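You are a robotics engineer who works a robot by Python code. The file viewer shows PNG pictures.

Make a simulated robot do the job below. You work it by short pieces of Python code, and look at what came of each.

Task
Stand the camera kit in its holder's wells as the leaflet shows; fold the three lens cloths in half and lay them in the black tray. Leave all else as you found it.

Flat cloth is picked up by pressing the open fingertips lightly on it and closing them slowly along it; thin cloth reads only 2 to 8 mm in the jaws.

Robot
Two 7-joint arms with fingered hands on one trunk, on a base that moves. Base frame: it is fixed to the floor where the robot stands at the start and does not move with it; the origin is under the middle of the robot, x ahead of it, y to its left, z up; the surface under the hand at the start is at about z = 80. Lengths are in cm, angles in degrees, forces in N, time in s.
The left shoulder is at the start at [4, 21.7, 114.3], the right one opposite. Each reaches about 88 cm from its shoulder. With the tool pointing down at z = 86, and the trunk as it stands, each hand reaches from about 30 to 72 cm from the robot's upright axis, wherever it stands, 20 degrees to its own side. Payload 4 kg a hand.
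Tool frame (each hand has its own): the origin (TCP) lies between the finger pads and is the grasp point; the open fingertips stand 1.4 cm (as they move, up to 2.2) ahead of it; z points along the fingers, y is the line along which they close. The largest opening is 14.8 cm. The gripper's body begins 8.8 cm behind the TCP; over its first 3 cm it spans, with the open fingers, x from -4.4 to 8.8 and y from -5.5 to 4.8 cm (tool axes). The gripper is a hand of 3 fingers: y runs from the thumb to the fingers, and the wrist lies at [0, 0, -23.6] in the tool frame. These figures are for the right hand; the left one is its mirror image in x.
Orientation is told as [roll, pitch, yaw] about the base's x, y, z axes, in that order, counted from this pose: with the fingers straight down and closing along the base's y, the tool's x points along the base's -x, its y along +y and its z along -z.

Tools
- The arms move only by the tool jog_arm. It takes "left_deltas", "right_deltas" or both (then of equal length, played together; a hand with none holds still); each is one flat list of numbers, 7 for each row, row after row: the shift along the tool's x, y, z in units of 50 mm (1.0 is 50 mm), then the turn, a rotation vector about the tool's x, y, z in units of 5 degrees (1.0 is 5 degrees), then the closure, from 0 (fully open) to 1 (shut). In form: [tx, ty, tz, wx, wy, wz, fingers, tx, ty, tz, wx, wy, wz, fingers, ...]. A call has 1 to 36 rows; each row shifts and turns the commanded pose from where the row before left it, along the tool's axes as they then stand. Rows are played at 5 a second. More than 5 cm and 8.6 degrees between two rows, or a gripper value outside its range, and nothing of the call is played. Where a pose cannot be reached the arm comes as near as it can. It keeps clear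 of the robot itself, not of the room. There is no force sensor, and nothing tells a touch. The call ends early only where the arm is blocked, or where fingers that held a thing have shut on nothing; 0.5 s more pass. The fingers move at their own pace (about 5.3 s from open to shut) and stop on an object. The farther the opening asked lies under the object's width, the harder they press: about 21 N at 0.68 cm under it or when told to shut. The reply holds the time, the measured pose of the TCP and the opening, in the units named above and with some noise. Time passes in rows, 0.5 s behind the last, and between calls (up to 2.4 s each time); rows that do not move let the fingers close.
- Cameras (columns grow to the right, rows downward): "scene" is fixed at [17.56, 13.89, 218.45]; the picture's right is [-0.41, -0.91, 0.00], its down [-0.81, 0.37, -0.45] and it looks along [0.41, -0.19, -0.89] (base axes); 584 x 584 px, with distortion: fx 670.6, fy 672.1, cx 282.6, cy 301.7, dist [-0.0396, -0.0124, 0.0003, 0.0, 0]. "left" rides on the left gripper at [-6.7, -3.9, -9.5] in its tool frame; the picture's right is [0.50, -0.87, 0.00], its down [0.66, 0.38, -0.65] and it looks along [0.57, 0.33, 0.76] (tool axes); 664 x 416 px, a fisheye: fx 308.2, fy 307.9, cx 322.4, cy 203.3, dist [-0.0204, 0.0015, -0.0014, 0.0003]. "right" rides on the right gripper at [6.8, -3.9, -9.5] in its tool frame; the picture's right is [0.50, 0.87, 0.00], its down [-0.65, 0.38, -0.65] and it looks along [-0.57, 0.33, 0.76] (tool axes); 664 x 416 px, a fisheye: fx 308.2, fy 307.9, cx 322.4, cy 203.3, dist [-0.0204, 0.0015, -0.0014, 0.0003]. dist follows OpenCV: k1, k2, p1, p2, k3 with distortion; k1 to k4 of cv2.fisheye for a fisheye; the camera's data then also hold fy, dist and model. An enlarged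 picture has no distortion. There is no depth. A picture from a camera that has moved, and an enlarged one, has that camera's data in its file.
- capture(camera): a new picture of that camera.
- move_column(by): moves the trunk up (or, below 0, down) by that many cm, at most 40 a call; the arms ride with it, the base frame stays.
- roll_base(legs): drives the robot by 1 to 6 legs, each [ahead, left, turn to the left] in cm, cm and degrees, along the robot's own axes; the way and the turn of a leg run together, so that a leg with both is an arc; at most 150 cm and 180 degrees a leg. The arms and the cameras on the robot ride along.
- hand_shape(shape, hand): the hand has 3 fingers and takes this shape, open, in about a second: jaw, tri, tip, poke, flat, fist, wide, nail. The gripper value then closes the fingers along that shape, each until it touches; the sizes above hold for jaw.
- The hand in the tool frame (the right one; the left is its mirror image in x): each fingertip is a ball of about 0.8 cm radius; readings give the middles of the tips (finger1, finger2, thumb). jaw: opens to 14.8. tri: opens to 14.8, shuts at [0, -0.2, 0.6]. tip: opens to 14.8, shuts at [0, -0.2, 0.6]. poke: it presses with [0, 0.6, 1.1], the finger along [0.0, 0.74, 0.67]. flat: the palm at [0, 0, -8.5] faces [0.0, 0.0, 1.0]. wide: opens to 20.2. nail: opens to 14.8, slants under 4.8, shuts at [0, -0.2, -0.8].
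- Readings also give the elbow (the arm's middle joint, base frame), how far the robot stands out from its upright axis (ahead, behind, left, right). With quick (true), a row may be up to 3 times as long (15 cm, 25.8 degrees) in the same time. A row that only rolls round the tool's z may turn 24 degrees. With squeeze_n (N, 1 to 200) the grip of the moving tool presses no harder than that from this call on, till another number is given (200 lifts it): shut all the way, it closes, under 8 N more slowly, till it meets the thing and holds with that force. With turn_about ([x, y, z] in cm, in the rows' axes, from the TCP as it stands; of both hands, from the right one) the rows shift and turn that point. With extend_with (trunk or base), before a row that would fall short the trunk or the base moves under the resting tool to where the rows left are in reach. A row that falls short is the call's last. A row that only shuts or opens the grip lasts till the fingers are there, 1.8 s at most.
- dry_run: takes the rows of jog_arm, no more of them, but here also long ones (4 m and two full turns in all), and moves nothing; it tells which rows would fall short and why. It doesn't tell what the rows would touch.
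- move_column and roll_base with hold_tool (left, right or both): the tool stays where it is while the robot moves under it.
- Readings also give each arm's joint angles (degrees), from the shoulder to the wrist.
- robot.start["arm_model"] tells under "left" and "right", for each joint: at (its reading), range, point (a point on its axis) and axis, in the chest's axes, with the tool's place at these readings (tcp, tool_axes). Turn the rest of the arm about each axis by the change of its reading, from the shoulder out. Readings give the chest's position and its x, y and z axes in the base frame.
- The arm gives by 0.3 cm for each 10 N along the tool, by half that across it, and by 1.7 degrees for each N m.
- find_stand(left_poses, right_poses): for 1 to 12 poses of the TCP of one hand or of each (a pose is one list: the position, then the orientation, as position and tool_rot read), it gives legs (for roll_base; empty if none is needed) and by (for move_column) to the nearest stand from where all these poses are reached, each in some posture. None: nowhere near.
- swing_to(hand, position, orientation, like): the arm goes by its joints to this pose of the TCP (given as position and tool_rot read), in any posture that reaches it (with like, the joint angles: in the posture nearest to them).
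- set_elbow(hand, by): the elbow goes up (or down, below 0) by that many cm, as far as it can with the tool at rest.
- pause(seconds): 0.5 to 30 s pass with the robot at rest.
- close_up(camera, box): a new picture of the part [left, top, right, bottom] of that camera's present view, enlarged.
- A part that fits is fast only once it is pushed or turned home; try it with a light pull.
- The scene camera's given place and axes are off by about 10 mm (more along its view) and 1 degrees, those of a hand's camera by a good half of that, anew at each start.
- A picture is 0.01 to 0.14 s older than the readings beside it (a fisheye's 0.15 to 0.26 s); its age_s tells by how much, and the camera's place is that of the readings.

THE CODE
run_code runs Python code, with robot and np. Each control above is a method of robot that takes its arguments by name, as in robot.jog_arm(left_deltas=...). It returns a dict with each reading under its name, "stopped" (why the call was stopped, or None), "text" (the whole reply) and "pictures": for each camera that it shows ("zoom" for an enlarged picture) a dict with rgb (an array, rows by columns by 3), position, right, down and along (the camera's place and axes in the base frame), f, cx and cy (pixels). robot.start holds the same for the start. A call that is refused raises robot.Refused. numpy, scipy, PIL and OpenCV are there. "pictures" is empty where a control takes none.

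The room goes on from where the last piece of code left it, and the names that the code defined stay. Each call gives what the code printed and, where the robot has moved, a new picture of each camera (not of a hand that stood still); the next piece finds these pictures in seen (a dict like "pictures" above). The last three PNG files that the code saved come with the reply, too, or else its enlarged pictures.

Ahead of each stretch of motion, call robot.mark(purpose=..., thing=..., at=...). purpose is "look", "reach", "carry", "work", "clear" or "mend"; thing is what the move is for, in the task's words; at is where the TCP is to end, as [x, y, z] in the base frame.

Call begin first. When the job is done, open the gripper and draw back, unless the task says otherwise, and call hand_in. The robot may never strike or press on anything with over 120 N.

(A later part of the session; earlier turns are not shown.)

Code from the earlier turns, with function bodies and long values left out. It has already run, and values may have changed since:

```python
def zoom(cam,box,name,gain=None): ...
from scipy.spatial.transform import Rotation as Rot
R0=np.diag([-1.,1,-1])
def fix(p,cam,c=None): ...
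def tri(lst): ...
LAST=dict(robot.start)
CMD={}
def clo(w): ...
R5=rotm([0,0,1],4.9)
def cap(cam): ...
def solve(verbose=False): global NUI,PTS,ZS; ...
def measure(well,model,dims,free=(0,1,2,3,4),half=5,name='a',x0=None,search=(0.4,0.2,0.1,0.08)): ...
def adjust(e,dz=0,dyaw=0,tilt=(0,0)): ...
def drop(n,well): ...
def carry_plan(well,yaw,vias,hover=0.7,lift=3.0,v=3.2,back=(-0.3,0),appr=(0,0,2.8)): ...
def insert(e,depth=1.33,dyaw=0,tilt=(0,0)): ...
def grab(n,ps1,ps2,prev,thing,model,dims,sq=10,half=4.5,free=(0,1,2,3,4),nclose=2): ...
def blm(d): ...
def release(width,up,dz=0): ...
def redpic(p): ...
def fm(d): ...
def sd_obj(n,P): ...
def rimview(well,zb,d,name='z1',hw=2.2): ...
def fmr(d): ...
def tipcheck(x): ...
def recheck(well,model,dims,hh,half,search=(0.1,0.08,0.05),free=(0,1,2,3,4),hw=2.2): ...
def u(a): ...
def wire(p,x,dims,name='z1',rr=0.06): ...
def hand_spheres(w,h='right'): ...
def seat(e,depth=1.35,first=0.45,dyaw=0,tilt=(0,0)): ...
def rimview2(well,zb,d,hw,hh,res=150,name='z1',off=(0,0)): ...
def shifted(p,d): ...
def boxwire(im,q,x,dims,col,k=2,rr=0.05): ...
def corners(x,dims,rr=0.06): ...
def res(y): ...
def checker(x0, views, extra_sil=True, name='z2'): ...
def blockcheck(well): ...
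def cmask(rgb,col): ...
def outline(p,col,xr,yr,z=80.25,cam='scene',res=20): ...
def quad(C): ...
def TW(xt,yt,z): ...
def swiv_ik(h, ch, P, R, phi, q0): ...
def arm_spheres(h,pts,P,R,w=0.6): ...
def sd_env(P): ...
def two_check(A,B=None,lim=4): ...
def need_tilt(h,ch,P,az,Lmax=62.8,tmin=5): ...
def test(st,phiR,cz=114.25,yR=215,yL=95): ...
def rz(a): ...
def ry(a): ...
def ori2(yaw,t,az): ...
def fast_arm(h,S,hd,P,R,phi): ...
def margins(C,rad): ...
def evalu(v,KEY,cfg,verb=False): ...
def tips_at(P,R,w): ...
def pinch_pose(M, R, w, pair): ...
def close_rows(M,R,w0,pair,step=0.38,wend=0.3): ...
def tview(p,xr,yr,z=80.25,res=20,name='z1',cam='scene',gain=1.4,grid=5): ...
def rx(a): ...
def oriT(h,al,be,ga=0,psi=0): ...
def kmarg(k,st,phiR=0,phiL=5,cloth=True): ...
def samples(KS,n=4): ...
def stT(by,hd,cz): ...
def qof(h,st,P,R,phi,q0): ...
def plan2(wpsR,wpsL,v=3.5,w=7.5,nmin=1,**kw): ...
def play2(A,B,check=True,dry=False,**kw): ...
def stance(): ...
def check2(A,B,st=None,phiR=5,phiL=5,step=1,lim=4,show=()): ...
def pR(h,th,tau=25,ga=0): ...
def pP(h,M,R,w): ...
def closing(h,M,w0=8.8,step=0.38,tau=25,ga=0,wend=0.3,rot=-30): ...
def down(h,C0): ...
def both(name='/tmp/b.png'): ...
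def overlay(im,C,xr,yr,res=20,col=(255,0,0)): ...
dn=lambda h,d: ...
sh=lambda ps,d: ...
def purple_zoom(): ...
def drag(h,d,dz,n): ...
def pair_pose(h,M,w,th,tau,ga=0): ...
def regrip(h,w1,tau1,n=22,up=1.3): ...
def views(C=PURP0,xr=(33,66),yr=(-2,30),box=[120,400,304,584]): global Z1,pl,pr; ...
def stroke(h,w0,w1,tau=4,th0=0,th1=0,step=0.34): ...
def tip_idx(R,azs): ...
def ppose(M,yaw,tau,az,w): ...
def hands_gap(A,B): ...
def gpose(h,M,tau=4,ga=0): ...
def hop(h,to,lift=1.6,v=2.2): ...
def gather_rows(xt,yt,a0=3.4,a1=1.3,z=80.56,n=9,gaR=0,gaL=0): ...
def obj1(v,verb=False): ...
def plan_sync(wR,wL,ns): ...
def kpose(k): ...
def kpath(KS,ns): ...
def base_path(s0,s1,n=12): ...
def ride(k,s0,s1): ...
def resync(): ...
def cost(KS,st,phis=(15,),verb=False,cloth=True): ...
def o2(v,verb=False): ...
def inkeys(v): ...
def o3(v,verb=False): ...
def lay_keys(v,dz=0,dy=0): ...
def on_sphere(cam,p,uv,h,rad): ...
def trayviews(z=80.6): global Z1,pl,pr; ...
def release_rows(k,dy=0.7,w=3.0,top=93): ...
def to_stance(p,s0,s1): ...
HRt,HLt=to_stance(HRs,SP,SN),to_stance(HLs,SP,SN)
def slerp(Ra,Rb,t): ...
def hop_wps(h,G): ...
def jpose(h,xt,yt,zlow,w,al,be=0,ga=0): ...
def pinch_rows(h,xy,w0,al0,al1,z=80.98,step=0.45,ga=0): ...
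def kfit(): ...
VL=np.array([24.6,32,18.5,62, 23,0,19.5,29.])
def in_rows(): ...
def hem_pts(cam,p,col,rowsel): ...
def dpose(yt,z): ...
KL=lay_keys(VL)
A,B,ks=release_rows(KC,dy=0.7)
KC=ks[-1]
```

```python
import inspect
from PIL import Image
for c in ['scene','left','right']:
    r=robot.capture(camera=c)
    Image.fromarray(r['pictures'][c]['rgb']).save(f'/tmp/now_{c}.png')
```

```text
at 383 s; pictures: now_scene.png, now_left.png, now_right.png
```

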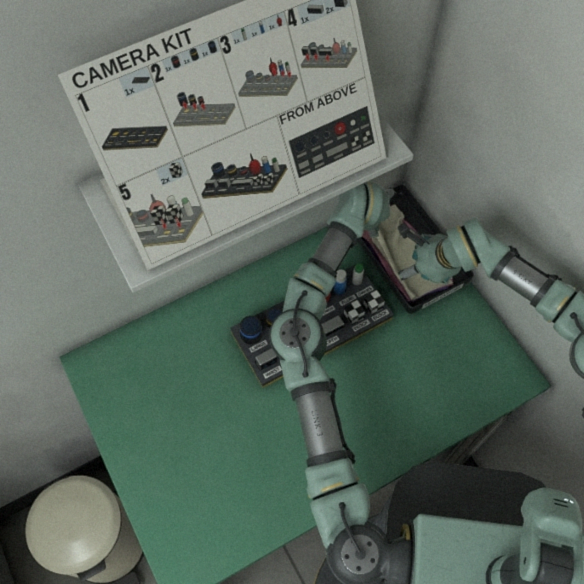

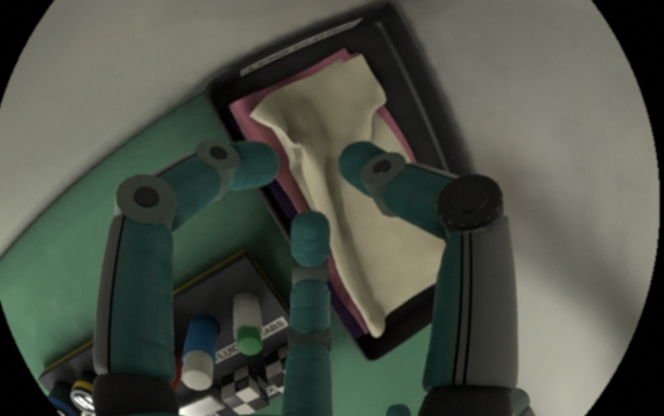

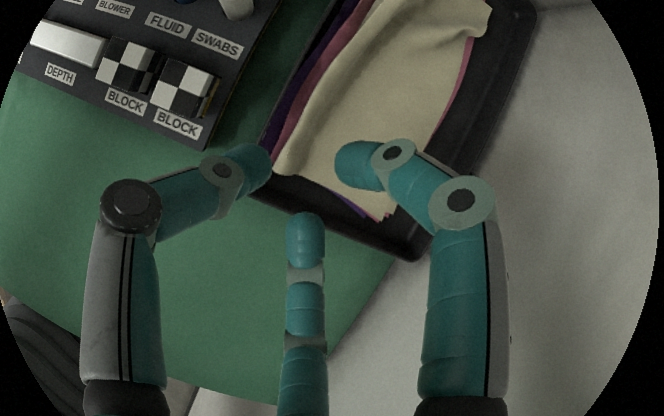

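```python
zl=zoom('left',[210,30,430,250],'/tmp/zl',gain=1.7)
zr=zoom('right',[270,0,510,240],'/tmp/zr',gain=1.7)
zs=zoom('scene',[350,175,490,315],'/tmp/zs',gain=2.0)
print(zl['rgb'].shape, zr['rgb'].shape)
```

```text
(664, 664, 3) (664, 664, 3)
at 383 s; pictures: zl.png, zr.png, zs.png
```

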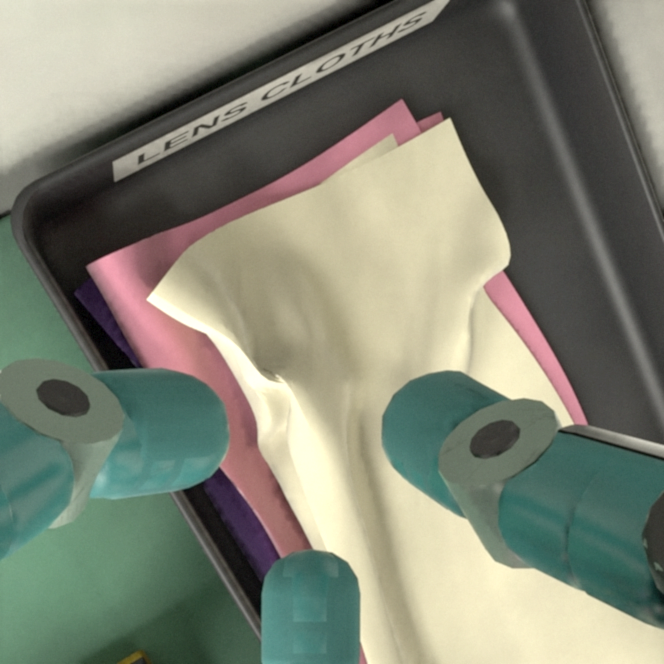

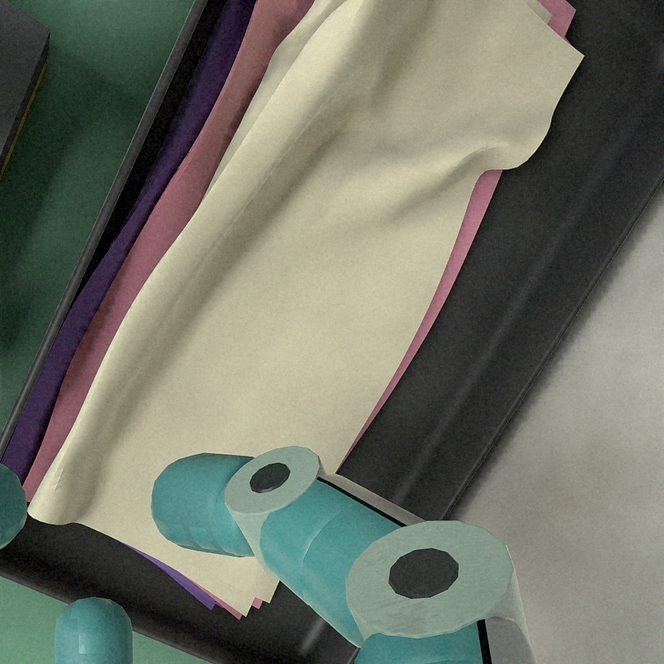

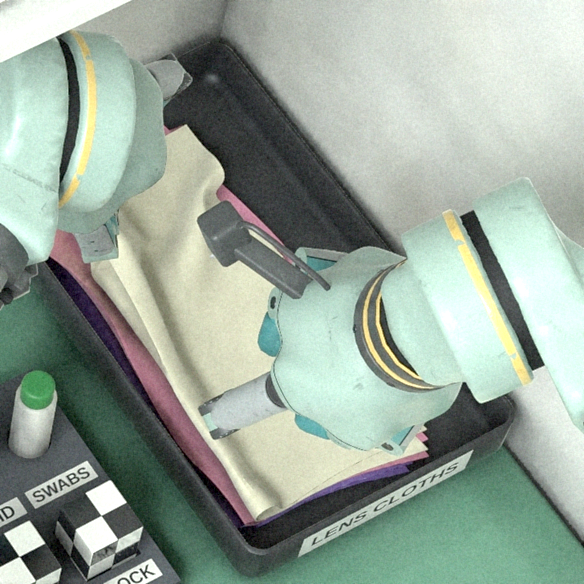

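```python
def tt(lst):
    P,e=tri(lst); return np.round(P@R5,1),e
print('far hem corner top',tt([('left',zl,(451,118)),('right',zr,(584,55)),('scene',zs,(187,125))]))
print('far hem corner bottom',tt([('left',zl,(393,134)),('right',zr,(551,13))]))
print('ruck',tt([('left',zl,(505,268)),('right',zr,(515,168)),('scene',zs,(222,178))]))
print('ruck b',tt([('left',zl,(484,284)),('right',zr,(487,170)),('scene',zs,(216,192))]))
print('near fold corner',tt([('right',zr,(30,515)),('scene',zs,(252,517))]))
print('pink far corner',tt([('left',zl,(403,100)),('right',zr,(565,2))]))
pl=cap('left');pr=cap('right')
zl2=zoom('left',[240,150,440,350],'/tmp/zl2',gain=1.5)
zr2=zoom('right',[300,0,420,120],'/tmp/zr2',gain=1.5)
zl3=zoom('left',[240,80,360,200],'/tmp/zl3',gain=1.3)
```

```text
far hem corner top (array([ 89.9, -55.3,  81.3]), [0.17, 0.14, 0.06])
far hem corner bottom (array([ 90.3, -53.5,  81. ]), [0.16, 0.16])
ruck (array([ 85.2, -54.6,  82.4]), [0.11, 0.14, 0.16])
ruck b (array([ 85. , -54.1,  81.6]), [0.11, 0.12, 0.1])
near fold corner (array([ 66.1, -43.8,  82.8]), [0.24, 0.24])
pink far corner (array([ 91. , -54.1,  80.9]), [0.38, 0.38])
at 383 s; pictures: zl2.png, zr2.png, zl3.png
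```

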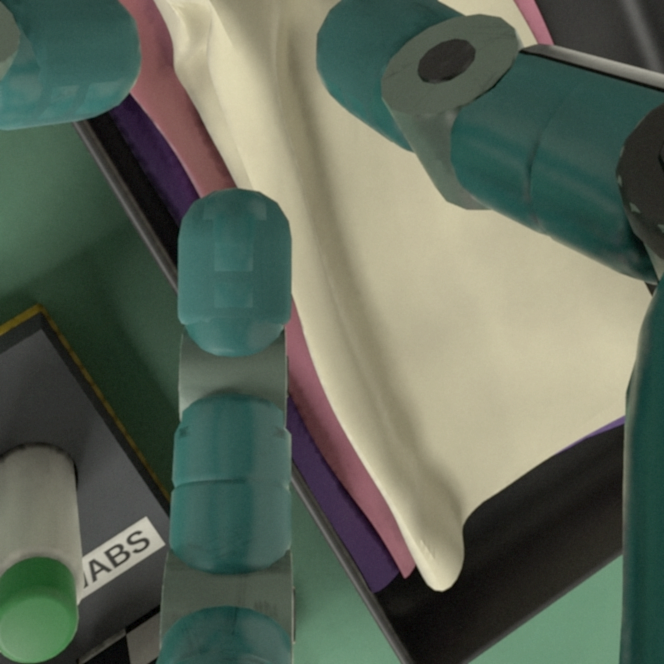

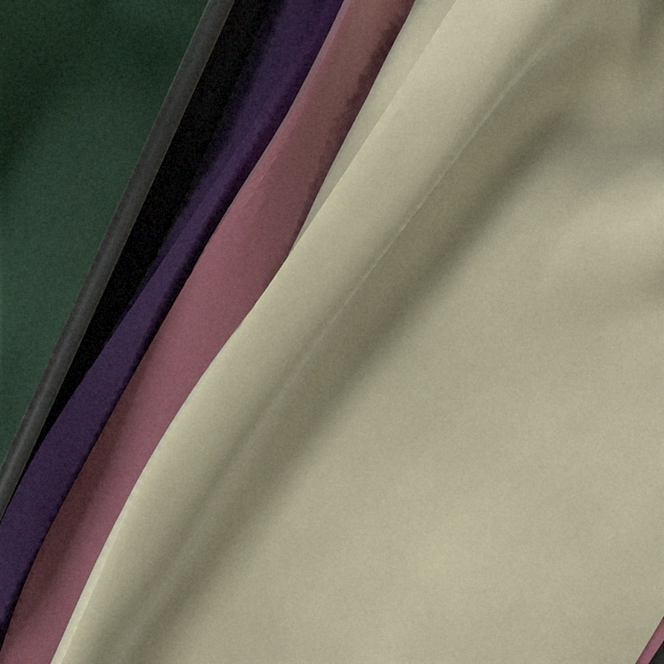

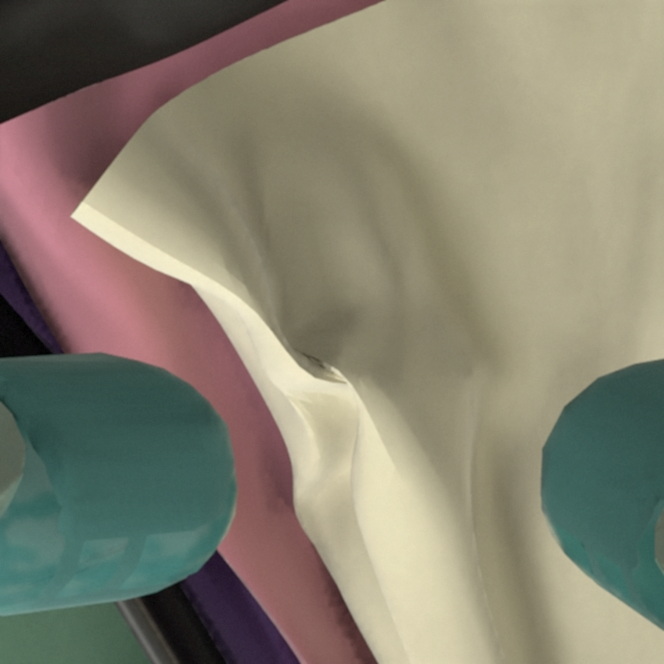

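```python
import cv2
from scipy.ndimage import gaussian_filter, uniform_filter
zlA=zoom('left',[220,40,460,350],'/tmp/zlA')
zrA=zoom('right',[260,0,510,240],'/tmp/zrA')
zsA=robot.close_up(camera='scene',box=[360,195,465,305])['pictures']['zoom']
print(zlA['rgb'].shape,zrA['rgb'].shape,zsA['rgb'].shape)
print([ (fix(p,c)['position']@R5).round(1) for p,c in((zlA,'left'),(zrA,'right'),(zsA,'scene'))])
def warp(p,cam,xs,ys,z):
    q=fix(p,cam)
    X,Y=np.meshgrid(xs,ys,indexing='ij'); Z=np.zeros_like(X)+z
    P=np.stack([X,Y,Z],-1)@R5.T
    d=P-q['position']; zc=d@q['along']
    u=q['cx']+q['f']*(d@q['right'])/zc; v=q['cy']+q['f']*(d@q['down'])/zc
    return cv2.remap(q['rgb'],u.astype(np.float32),v.astype(np.float32),cv2.INTER_LINEAR)
xs=np.arange(93,63,-0.05); ys=np.arange(-41,-57,-0.05)
for zz,nm in((82.0,'a'),(83.2,'b'),(84.2,'c')):
    ims=[]
    for p,c,g in((zlA,'left',1.5),(zrA,'right',1.6),(zsA,'scene',1.8)):
        im=np.clip(warp(p,c,xs,ys,zz).astype(float)*g,0,255).astype(np.uint8).copy()
        for y in range(-42,-57,-2): 
            k=int((-41-y)/0.05); cv2.line(im,(k,0),(k,8),(255,0,0),1); cv2.putText(im,str(y),(k-12,22),0,0.35,(255,255,0),1)
            for x in range(66,93,2): cv2.circle(im,(k,int((93-x)/0.05)),1,(255,0,0),-1)
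        for x in range(66,93,2): cv2.putText(im,str(x),(0,int((93-x)/0.05)+4),0,0.35,(255,255,0),1)
        ims.append(im)
    Image.fromarray(np.hstack(ims)).resize((1440,900),Image.BICUBIC).save(f'/tmp/w{nm}.png')
```

```text
(664, 664, 3) (664, 664, 3) (584, 584, 3)
[array([ 87.5, -42.7, 105.7]), array([ 70.6, -41.4, 105.5]), array([ 19.7,  12.1, 215.9])]
at 383 s; pictures: wa.png, wb.png, wc.png
```

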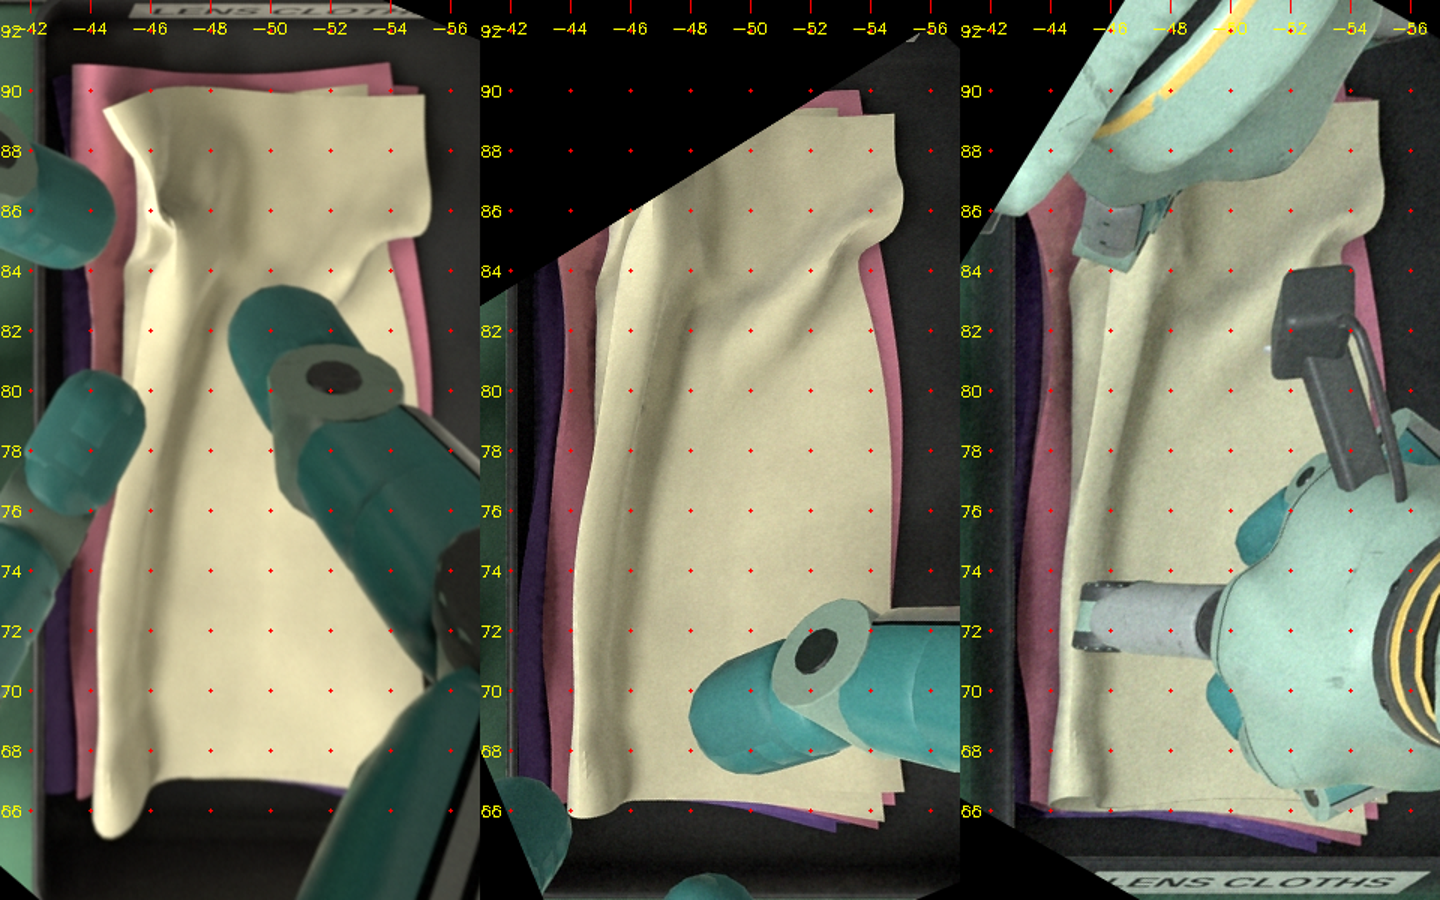

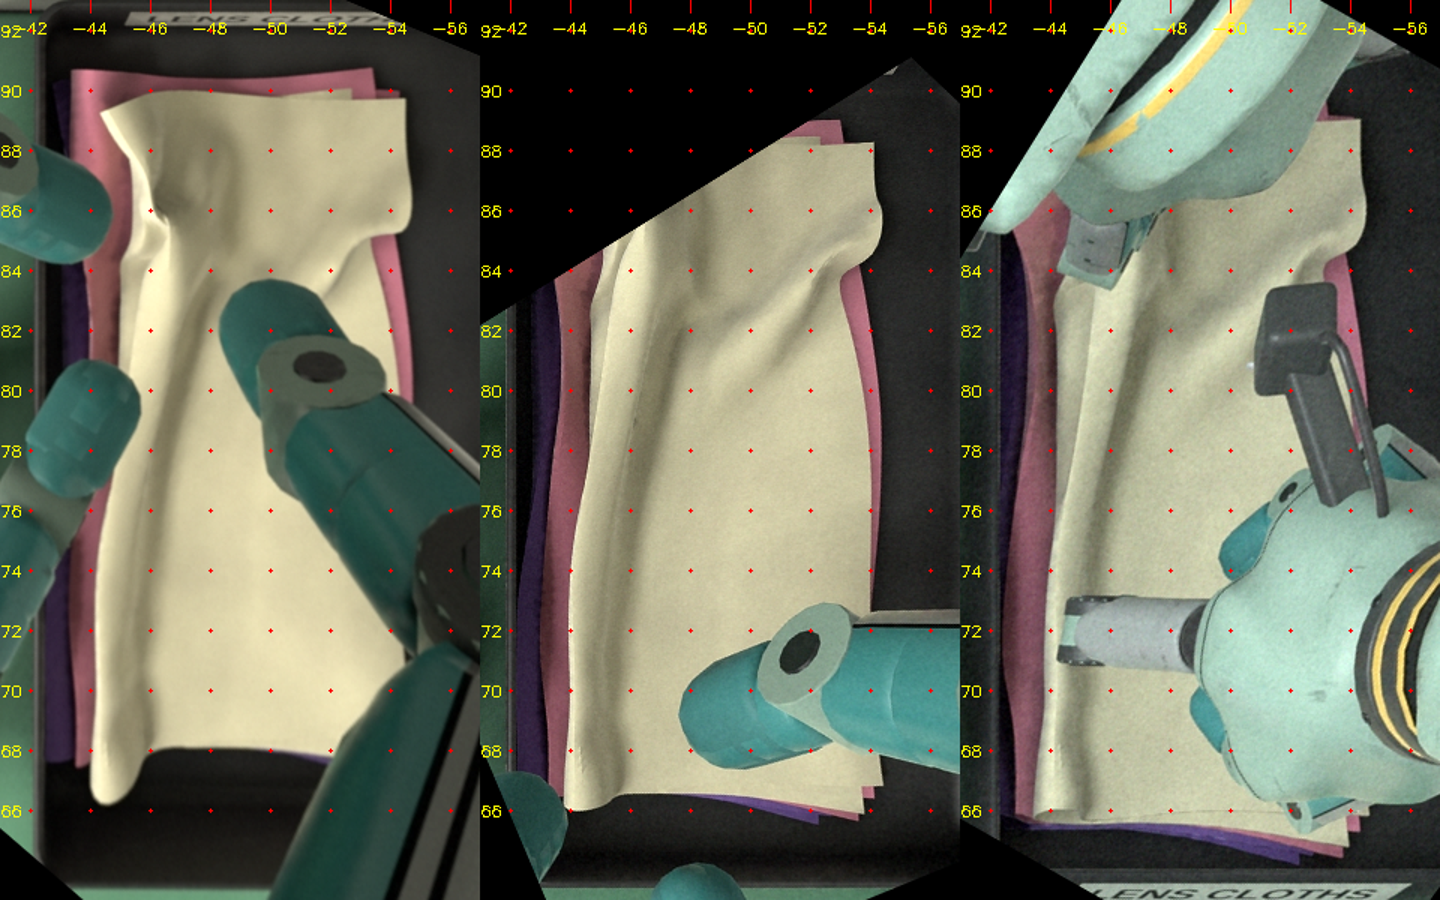

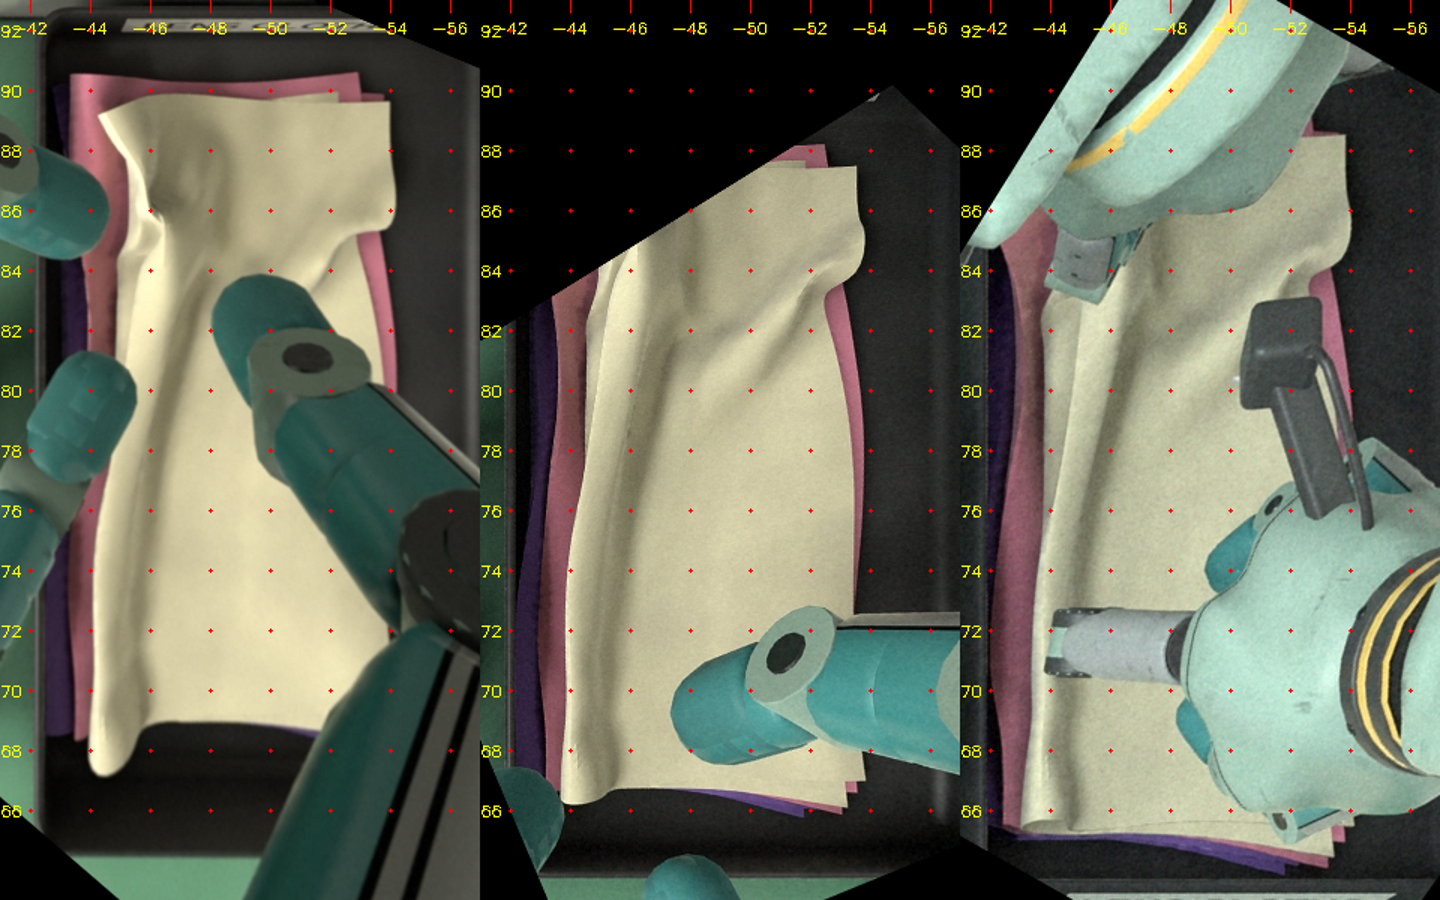

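```python
p0=robot.start['pictures']['scene']
im=tview(p0,(33,96),(-62,45),z=80.2,res=12,name='/tmp/start',cam='scene',gain=1.4)
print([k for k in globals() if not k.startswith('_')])
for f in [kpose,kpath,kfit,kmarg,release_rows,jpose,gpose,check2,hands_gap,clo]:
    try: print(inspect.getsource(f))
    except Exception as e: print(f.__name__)
print(KC); print(LAST['text'] if 'text' in LAST else LAST)
```

```text
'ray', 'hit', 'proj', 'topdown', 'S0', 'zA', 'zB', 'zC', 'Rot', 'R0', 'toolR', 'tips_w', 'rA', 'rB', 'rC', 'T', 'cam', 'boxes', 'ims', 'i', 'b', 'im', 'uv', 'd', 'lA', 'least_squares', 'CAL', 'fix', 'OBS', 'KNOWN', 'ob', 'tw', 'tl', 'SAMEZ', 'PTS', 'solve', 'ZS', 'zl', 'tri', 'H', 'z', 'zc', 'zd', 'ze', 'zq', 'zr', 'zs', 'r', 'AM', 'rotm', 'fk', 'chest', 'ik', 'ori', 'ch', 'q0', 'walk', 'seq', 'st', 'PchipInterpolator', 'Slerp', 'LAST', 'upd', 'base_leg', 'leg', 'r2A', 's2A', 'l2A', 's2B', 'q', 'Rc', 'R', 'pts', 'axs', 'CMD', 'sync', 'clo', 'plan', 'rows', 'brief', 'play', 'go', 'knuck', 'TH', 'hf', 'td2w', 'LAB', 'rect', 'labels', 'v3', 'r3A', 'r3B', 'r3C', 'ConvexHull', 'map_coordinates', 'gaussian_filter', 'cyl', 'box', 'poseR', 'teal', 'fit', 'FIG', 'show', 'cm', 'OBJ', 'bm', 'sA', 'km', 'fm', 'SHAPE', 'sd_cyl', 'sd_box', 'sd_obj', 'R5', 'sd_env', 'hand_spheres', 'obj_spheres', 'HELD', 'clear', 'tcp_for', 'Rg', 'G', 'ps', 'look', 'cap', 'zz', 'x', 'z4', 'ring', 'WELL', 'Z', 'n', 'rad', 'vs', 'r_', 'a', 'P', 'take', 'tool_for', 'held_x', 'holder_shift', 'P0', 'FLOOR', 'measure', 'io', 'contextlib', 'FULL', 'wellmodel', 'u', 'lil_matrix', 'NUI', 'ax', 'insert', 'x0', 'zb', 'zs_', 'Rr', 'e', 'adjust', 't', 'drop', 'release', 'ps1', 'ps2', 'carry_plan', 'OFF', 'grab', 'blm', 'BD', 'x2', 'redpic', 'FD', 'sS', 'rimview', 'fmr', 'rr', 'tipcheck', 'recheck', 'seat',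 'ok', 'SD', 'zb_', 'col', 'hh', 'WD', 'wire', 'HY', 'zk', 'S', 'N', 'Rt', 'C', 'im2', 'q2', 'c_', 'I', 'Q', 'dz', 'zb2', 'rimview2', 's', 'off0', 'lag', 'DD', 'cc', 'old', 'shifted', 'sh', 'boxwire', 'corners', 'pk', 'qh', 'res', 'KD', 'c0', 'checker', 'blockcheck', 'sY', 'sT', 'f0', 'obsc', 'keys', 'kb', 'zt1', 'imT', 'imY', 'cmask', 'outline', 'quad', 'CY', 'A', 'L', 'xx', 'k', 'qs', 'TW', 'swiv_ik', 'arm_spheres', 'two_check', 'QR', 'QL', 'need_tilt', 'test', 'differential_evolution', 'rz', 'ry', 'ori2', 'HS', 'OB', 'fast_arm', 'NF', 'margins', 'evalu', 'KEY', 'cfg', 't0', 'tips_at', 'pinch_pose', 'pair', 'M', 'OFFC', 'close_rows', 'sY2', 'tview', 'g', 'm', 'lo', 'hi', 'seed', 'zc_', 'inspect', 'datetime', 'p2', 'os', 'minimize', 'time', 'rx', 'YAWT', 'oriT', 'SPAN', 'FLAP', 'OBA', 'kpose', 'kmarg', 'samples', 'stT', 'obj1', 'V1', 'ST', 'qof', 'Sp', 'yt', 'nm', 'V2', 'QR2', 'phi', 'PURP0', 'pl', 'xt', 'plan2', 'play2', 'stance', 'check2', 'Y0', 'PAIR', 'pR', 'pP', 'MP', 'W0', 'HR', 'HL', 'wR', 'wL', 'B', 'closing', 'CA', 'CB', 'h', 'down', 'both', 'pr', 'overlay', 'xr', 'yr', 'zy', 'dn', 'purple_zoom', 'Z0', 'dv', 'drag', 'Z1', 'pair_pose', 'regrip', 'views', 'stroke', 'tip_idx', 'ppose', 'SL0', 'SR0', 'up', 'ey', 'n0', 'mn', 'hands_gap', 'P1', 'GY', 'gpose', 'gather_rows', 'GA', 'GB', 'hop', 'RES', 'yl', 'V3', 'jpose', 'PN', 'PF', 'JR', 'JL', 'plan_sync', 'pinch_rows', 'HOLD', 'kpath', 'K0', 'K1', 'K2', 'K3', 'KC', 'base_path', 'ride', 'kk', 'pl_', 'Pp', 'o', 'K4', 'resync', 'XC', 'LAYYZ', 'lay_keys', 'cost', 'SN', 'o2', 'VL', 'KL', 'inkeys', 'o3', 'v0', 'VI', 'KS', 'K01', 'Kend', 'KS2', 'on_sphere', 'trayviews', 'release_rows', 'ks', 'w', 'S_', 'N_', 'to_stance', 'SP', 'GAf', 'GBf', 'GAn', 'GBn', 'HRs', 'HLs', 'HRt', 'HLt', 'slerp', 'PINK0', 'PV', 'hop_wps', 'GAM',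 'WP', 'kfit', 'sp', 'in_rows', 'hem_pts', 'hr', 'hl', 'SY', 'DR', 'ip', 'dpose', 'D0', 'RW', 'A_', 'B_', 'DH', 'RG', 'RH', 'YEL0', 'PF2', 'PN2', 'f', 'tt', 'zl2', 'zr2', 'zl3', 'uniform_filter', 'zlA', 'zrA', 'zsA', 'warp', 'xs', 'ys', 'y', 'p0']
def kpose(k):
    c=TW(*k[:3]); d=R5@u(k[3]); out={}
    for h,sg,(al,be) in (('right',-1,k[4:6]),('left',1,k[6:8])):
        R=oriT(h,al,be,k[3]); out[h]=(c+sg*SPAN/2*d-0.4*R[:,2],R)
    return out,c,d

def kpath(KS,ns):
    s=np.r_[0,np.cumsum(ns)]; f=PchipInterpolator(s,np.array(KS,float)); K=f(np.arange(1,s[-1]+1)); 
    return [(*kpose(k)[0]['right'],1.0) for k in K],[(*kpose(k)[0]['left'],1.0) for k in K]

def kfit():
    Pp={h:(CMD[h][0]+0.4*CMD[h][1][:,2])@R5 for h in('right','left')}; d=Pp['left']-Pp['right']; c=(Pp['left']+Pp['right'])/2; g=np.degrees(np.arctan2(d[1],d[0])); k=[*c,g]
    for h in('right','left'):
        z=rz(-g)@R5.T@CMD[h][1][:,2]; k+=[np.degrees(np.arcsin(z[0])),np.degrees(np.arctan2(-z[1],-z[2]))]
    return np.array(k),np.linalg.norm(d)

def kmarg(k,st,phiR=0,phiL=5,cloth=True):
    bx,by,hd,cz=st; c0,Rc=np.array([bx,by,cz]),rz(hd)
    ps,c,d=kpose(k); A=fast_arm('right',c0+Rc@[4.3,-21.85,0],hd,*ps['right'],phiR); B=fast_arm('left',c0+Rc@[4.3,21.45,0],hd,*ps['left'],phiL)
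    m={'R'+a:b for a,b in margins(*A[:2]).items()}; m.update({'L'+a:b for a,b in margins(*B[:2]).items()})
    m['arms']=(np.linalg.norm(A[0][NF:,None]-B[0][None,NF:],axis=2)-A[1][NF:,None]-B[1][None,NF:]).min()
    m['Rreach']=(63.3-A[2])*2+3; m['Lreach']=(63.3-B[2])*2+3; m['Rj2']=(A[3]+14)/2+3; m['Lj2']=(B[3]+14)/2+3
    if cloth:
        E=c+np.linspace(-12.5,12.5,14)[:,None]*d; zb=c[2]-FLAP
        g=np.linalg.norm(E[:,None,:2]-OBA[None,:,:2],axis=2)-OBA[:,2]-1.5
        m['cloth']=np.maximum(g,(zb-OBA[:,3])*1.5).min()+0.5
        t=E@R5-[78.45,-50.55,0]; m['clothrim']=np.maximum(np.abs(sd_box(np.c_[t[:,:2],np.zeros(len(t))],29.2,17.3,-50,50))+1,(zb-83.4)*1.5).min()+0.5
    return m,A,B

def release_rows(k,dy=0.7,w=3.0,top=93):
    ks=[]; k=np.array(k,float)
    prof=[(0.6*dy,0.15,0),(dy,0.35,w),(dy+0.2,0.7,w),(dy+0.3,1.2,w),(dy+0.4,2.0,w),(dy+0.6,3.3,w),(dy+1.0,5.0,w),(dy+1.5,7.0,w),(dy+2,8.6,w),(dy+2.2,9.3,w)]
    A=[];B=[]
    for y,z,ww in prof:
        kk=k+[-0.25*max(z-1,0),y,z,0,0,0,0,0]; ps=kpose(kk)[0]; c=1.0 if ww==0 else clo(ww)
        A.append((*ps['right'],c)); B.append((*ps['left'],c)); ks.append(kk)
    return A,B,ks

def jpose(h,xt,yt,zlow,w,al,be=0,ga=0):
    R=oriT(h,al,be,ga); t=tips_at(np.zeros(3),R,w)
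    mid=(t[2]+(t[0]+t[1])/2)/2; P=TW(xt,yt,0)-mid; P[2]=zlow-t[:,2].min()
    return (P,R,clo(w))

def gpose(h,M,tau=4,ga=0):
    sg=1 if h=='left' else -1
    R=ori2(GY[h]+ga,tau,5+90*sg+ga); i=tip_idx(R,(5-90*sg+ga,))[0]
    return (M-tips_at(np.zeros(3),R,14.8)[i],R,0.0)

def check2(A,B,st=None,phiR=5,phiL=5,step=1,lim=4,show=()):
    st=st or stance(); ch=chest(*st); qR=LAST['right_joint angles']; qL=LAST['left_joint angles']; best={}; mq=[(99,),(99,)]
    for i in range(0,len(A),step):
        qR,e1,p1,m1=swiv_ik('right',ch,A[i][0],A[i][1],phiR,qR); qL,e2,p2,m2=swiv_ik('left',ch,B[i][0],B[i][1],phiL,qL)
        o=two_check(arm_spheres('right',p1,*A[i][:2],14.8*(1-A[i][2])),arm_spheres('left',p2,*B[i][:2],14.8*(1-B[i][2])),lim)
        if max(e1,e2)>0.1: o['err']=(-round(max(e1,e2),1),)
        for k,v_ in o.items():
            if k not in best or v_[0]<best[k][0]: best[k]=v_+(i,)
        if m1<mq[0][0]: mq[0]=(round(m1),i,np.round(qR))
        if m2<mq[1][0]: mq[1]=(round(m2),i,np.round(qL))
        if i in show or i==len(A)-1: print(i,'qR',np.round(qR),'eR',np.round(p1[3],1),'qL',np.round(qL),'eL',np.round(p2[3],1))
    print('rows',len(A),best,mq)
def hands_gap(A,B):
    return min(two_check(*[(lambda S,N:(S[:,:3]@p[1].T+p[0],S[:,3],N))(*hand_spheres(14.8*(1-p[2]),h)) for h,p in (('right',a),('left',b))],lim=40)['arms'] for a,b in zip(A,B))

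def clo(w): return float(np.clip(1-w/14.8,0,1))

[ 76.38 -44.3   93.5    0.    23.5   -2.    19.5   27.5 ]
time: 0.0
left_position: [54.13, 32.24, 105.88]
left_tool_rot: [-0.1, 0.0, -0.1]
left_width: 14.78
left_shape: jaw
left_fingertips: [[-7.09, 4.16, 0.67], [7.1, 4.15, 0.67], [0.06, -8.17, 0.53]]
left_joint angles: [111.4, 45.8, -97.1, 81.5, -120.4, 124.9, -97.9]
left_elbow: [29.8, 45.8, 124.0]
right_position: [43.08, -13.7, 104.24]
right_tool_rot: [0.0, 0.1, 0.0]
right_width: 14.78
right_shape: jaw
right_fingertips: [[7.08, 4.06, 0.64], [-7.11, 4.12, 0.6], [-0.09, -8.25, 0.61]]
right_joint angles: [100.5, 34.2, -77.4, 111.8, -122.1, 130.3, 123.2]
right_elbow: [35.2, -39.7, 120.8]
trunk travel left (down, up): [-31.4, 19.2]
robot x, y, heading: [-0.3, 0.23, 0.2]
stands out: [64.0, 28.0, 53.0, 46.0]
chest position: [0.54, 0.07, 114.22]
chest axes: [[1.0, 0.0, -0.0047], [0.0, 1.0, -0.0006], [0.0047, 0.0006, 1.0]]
at 383 s; pictures: start.png
```

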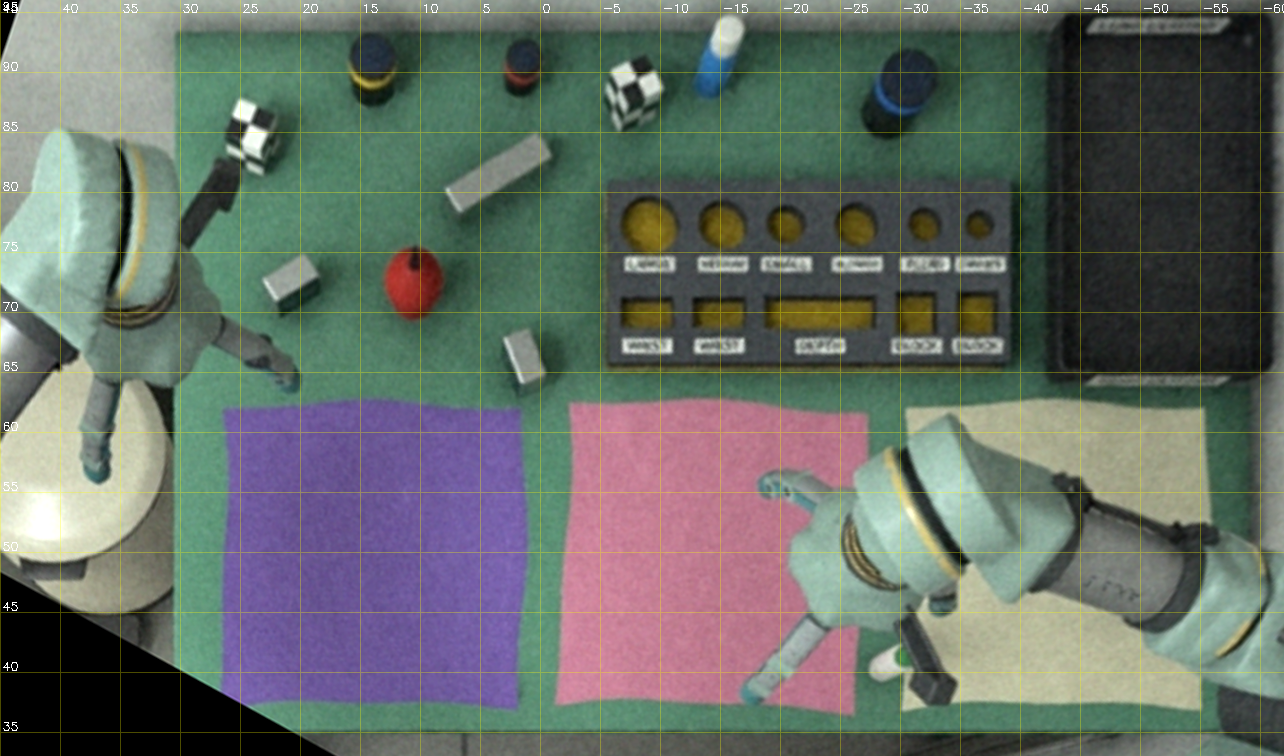

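```python
print(stance(), [ (np.round(x[0]@R5,1), x[2]) for x in (HRt,HLt)], [np.round(CMD[h][0]@R5,1) for h in('right','left')])
RR,RL=CMD['right'][1],CMD['left'][1]
RL2=oriT('left',22,10)
wR=[(TW(65,-42,97),RR,0.45),(TW(61.5,-40.5,99.5),RR,0.0)]
wL=[(TW(80,-39,97.5),slerp(RL,RL2,0.4),0.45),(TW(72,-28,100.5),RL2,0.0)]
A,B=plan_sync(wR,wL,[7,8])
check2(A,B); print(hands_gap(A,B)); play2(A,B,dry=True);
```

```text
(10.28, -16.5, -31.7, 103.13) [(array([ 59.3, -40.5,  91.5]), 0.0), (array([ 64.3, -20.6,  91.5]), 0.0)] [array([ 67.8, -44.3,  93.9]), array([ 84.6, -44.1,  93.8])]
14 qR [ 108.   -0.  -84.   72. -116.   97.  -82.] eR [ 33.5 -52.8 115.1] qL [ 121.   47. -101.   97. -123.  106.  -36.] eL [ 58.2   7.9 116.7]
rows 15 {'R:rightwall': (-2.2, 'elbow', 14), 'arms': (1.8, 'cam', 'neck', 5), 'L:shelf': (0.5, 'wrist', 9)} [(16, 0, array([ 103.,   -7.,  -89.,   52., -114.,   90.,  -93.])), (41, 14, array([ 121.,   47., -101.,   97., -123.,  106.,  -36.]))]
(1.8, 'cam', 'neck')
every row is in reach
left fingertips at the last pose, as now bent (base frame): [[75.9, -20.4, 100.7], [72.3, -21.0, 99.1], [74.4, -24.0, 100.4]]
right fingertips at the last pose, as now bent (base frame): [[66.8, -36.0, 99.9], [63.2, -36.3, 98.2], [64.7, -32.7, 99.1]]
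at 383 s; pictures: scene
```

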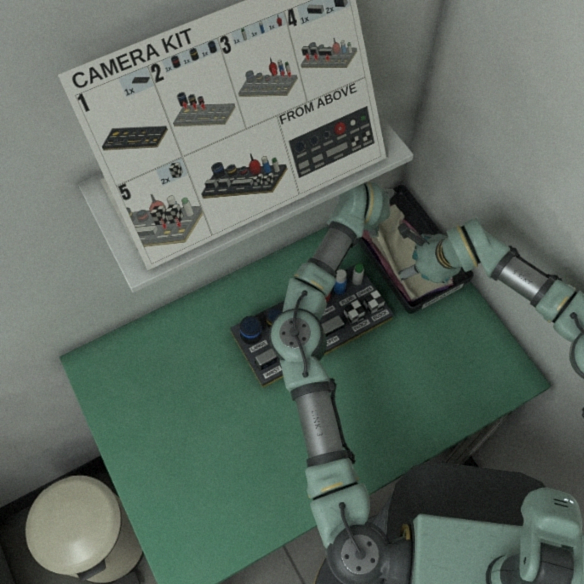

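```python
wR=[(TW(65,-41.8,94.3),slerp(RR,HRt[1],0.3),0.55),(TW(60.5,-41,93.5),slerp(RR,HRt[1],0.7),0.3),(HRt[0],HRt[1],0.0)]
wL=[(TW(79,-36,95.5),slerp(RL,HLt[1],0.3),0.7),(TW(69,-25.5,95),slerp(RL,HLt[1],0.7),0.35),(HLt[0],HLt[1],0.0)]
A,B=plan_sync(wR,wL,[5,6,7])
check2(A,B); print(hands_gap(A,B))
# variant ending higher
wR2=[(TW(65,-41.8,94.5),slerp(RR,HRt[1],0.3),0.55),(TW(61,-40,95),slerp(RR,HRt[1],0.7),0.3),(TW(59.3,-38,95.5),HRt[1],0.0)]
wL2=[(TW(79,-36,95.5),slerp(RL,HLt[1],0.3),0.7),(TW(69,-25.5,96),slerp(RL,HLt[1],0.7),0.35),(TW(64.3,-19,97),HLt[1],0.0)]
A2,B2=plan_sync(wR2,wL2,[5,6,7])
check2(A2,B2); print(hands_gap(A2,B2)); play2(A2,B2,dry=True)
print(Rot.from_matrix(HRt[1]@R0.T).as_euler('xyz',degrees=True),Rot.from_matrix(HLt[1]@R0.T).as_euler('xyz',degrees=True))
print({k:LAST[k] for k in LAST if 'elbow' in k or 'stands' in k})
```

```text
17 qR [ 102.  -16.  -88.   42. -128.  127.  -73.] eR [ 37.7 -43.9 110.7] qL [ 113.   52. -102.  103. -116.  120.  -49.] eL [ 58.9  10.3 112.7]
rows 18 {'R:rightwall': (1.5, 'elbow', 0), 'arms': (1.9, 'cam', 'palm', 3), 'L:shelf': (1.6, 'wrist', 6), 'L:parts': (2.2, 'f30.0', 8)} [(7, 17, array([ 102.,  -16.,  -88.,   42., -128.,  127.,  -73.])), (41, 16, array([ 115.,   52., -103.,  103., -115.,  119.,  -48.]))]
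(1.9, 'cam', 'palm')
17 qR [ 106.  -21.  -85.   36. -131.  133.  -79.] eR [ 37.7 -40.7 112.8] qL [ 122.   52. -105.  100. -114.  126.  -56.] eL [ 57.5  11.2 115.9]
rows 18 {'R:rightwall': (1.5, 'elbow', 0), 'arms': (2.0, 'cam', 'palm', 3), 'L:shelf': (1.3, 'wrist', 7), 'L:parts': (2.8, 'f30.0', 8)} [(2, 17, array([ 106.,  -21.,  -85.,   36., -131.,  133.,  -79.])), (38, 17, array([ 122.,   52., -105.,  100., -114.,  126.,  -56.]))]
(2.0, 'cam', 'palm')
every row is in reach
left fingertips at the last pose, as now bent (base frame): [[67.6, -12.2, 96.6], [63.6, -12.2, 96.5], [65.6, -15.6, 96.3]]
right fingertips at the last pose, as now bent (base frame): [[63.2, -34.9, 95.2], [60.0, -32.6, 95.0], [63.5, -30.9, 94.8]]
[  4.    0.  145.2] [4.  0.  0.2]
{'left_elbow': [60.7, -6.3, 108.1], 'right_elbow': [34.9, -48.5, 115.1], 'stands out': [80.0, 28.0, 42.0, 28.0]}
at 383 s; pictures: scene
```

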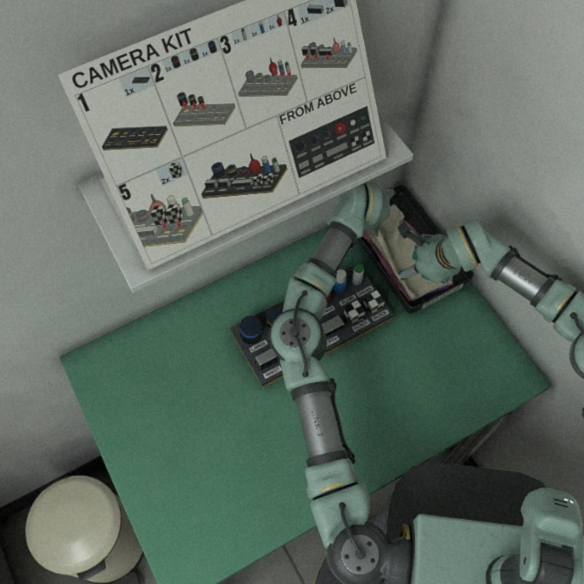

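```python
wL=[(TW(79,-36,95.5),slerp(RL,HLt[1],0.3),0.72),(TW(69,-25.5,95),slerp(RL,HLt[1],0.7),0.42),(TW(63.5,-20,94),HLt[1],0.0)]
A,B=plan_sync(wR,wL,[5,6,7])
check2(A,B); print(hands_gap(A,B))
robot.mark(purpose='clear',thing='lens cloths',at=[float(v) for v in A[-1][0]])
r=play2(A,B)
print({k:LAST[k] for k in LAST if 'elbow' in k or 'stands' in k or 'width' in k})
zs=zoom('scene',[335,175,485,325],'/tmp/zs',gain=2.0)
```

```text
17 qR [ 102.  -16.  -88.   42. -128.  127.  -73.] eR [ 37.7 -43.9 110.7] qL [ 118.   52. -103.  104. -114.  122.  -50.] eL [ 58.3  10.8 114.2]
rows 18 {'R:rightwall': (1.5, 'elbow', 0), 'arms': (1.9, 'cam', 'palm', 3), 'L:shelf': (1.6, 'wrist', 6), 'L:parts': (2.2, 'f30.0', 8)} [(7, 17, array([ 102.,  -16.,  -88.,   42., -128.,  127.,  -73.])), (40, 17, array([ 118.,   52., -103.,  104., -114.,  122.,  -50.]))]
(1.9, 'cam', 'palm')
right t 387.4 pos [62.5, -35.29, 91.58] rot [3.8, 0.1, 145.2] w 14.8 | off [-0.03  0.02  0.08] [ 0.11 -0.2   0.  ] 
  tips [[7.03, 4.16, 0.6], [-7.06, 4.1, 0.61], [0.05, -8.14, 0.6]] q [114.0, -17.0, -116.6, 44.3, -86.4, 107.0, -66.7] elbow [36.1, -42.4, 115.8] chest z 103.05
left t 387.4 pos [64.77, -14.43, 94.04] rot [4.1, 0.0, 0.2] w 14.67 | off [-0.21  0.07  0.04] [0.1 0.  0. ] 
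  tips [[-7.03, 4.06, 0.56], [7.16, 4.11, 0.65], [0.01, -8.17, 0.58]] q [116.0, 52.0, -99.5, 104.1, -117.0, 126.0, -50.7] elbow [58.3, 10.9, 113.6] chest z 103.05
{'left_width': 14.67, 'left_elbow': [58.3, 10.9, 113.6], 'right_width': 14.8, 'right_elbow': [36.1, -42.4, 115.8], 'stands out': [64.0, 28.0, 56.0, 28.0]}
at 387 s; pictures: scene, right, left, zs.png
```

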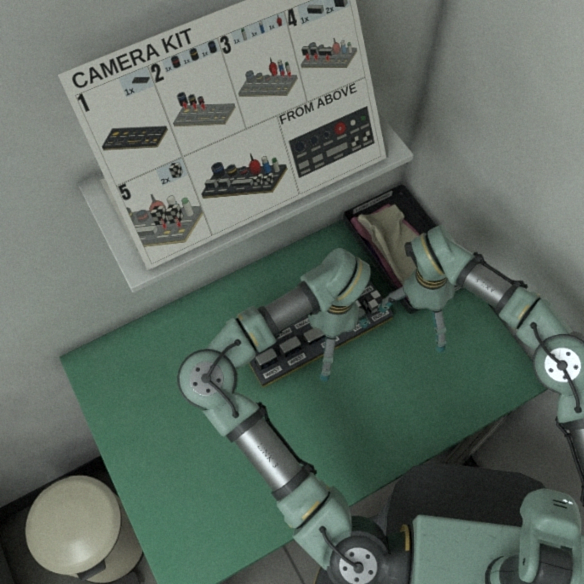

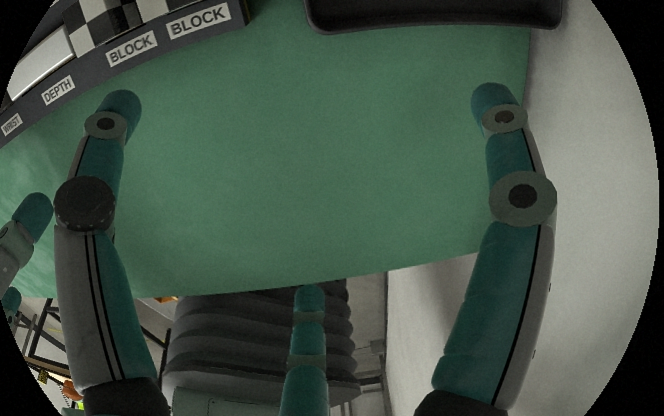

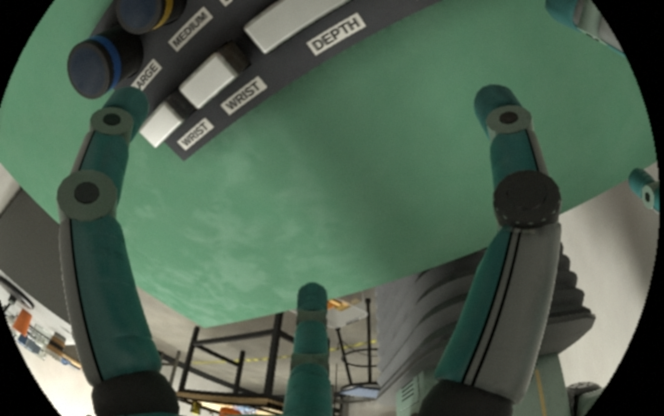

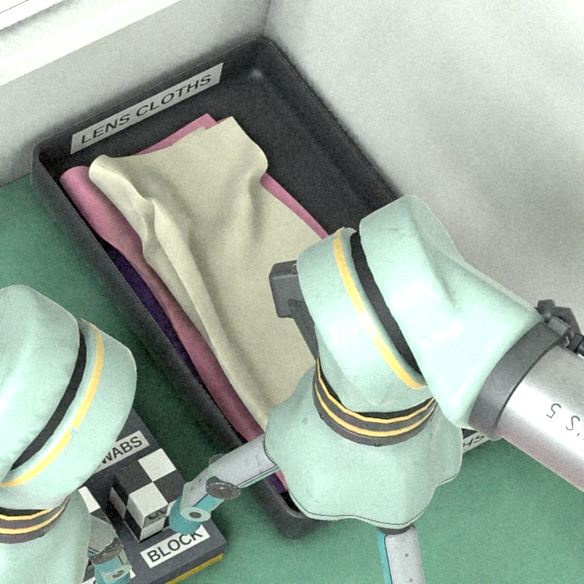

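```python
zs2=zoom('scene',[345,190,425,270],'/tmp/zs2',gain=1.8)
ims=[]
for zz in (82.5,83.5,84.5):
    row=[]
    for p,c,g in((zlA,'left',1.5),(zs2,'scene',1.8)):
        xs=np.arange(92,78,-0.04); ys=np.arange(-41,-51,-0.04)
        im=np.clip(warp(p,c,xs,ys,zz).astype(float)*g,0,255).astype(np.uint8).copy()
        for y in range(-42,-51,-2):
            k=int((-41-y)/0.04); cv2.putText(im,str(y),(k-12,12),0,0.35,(255,255,0),1)
            for x in range(80,92,2): cv2.circle(im,(k,int((92-x)/0.04)),1,(255,0,0),-1)
        row.append(im)
    ims.append(np.vstack(row))
Image.fromarray(np.hstack(ims)).resize((1125,1050),Image.BICUBIC).save('/tmp/w.png')
```

```text
at 387 s; pictures: zs2.png, w.png
```

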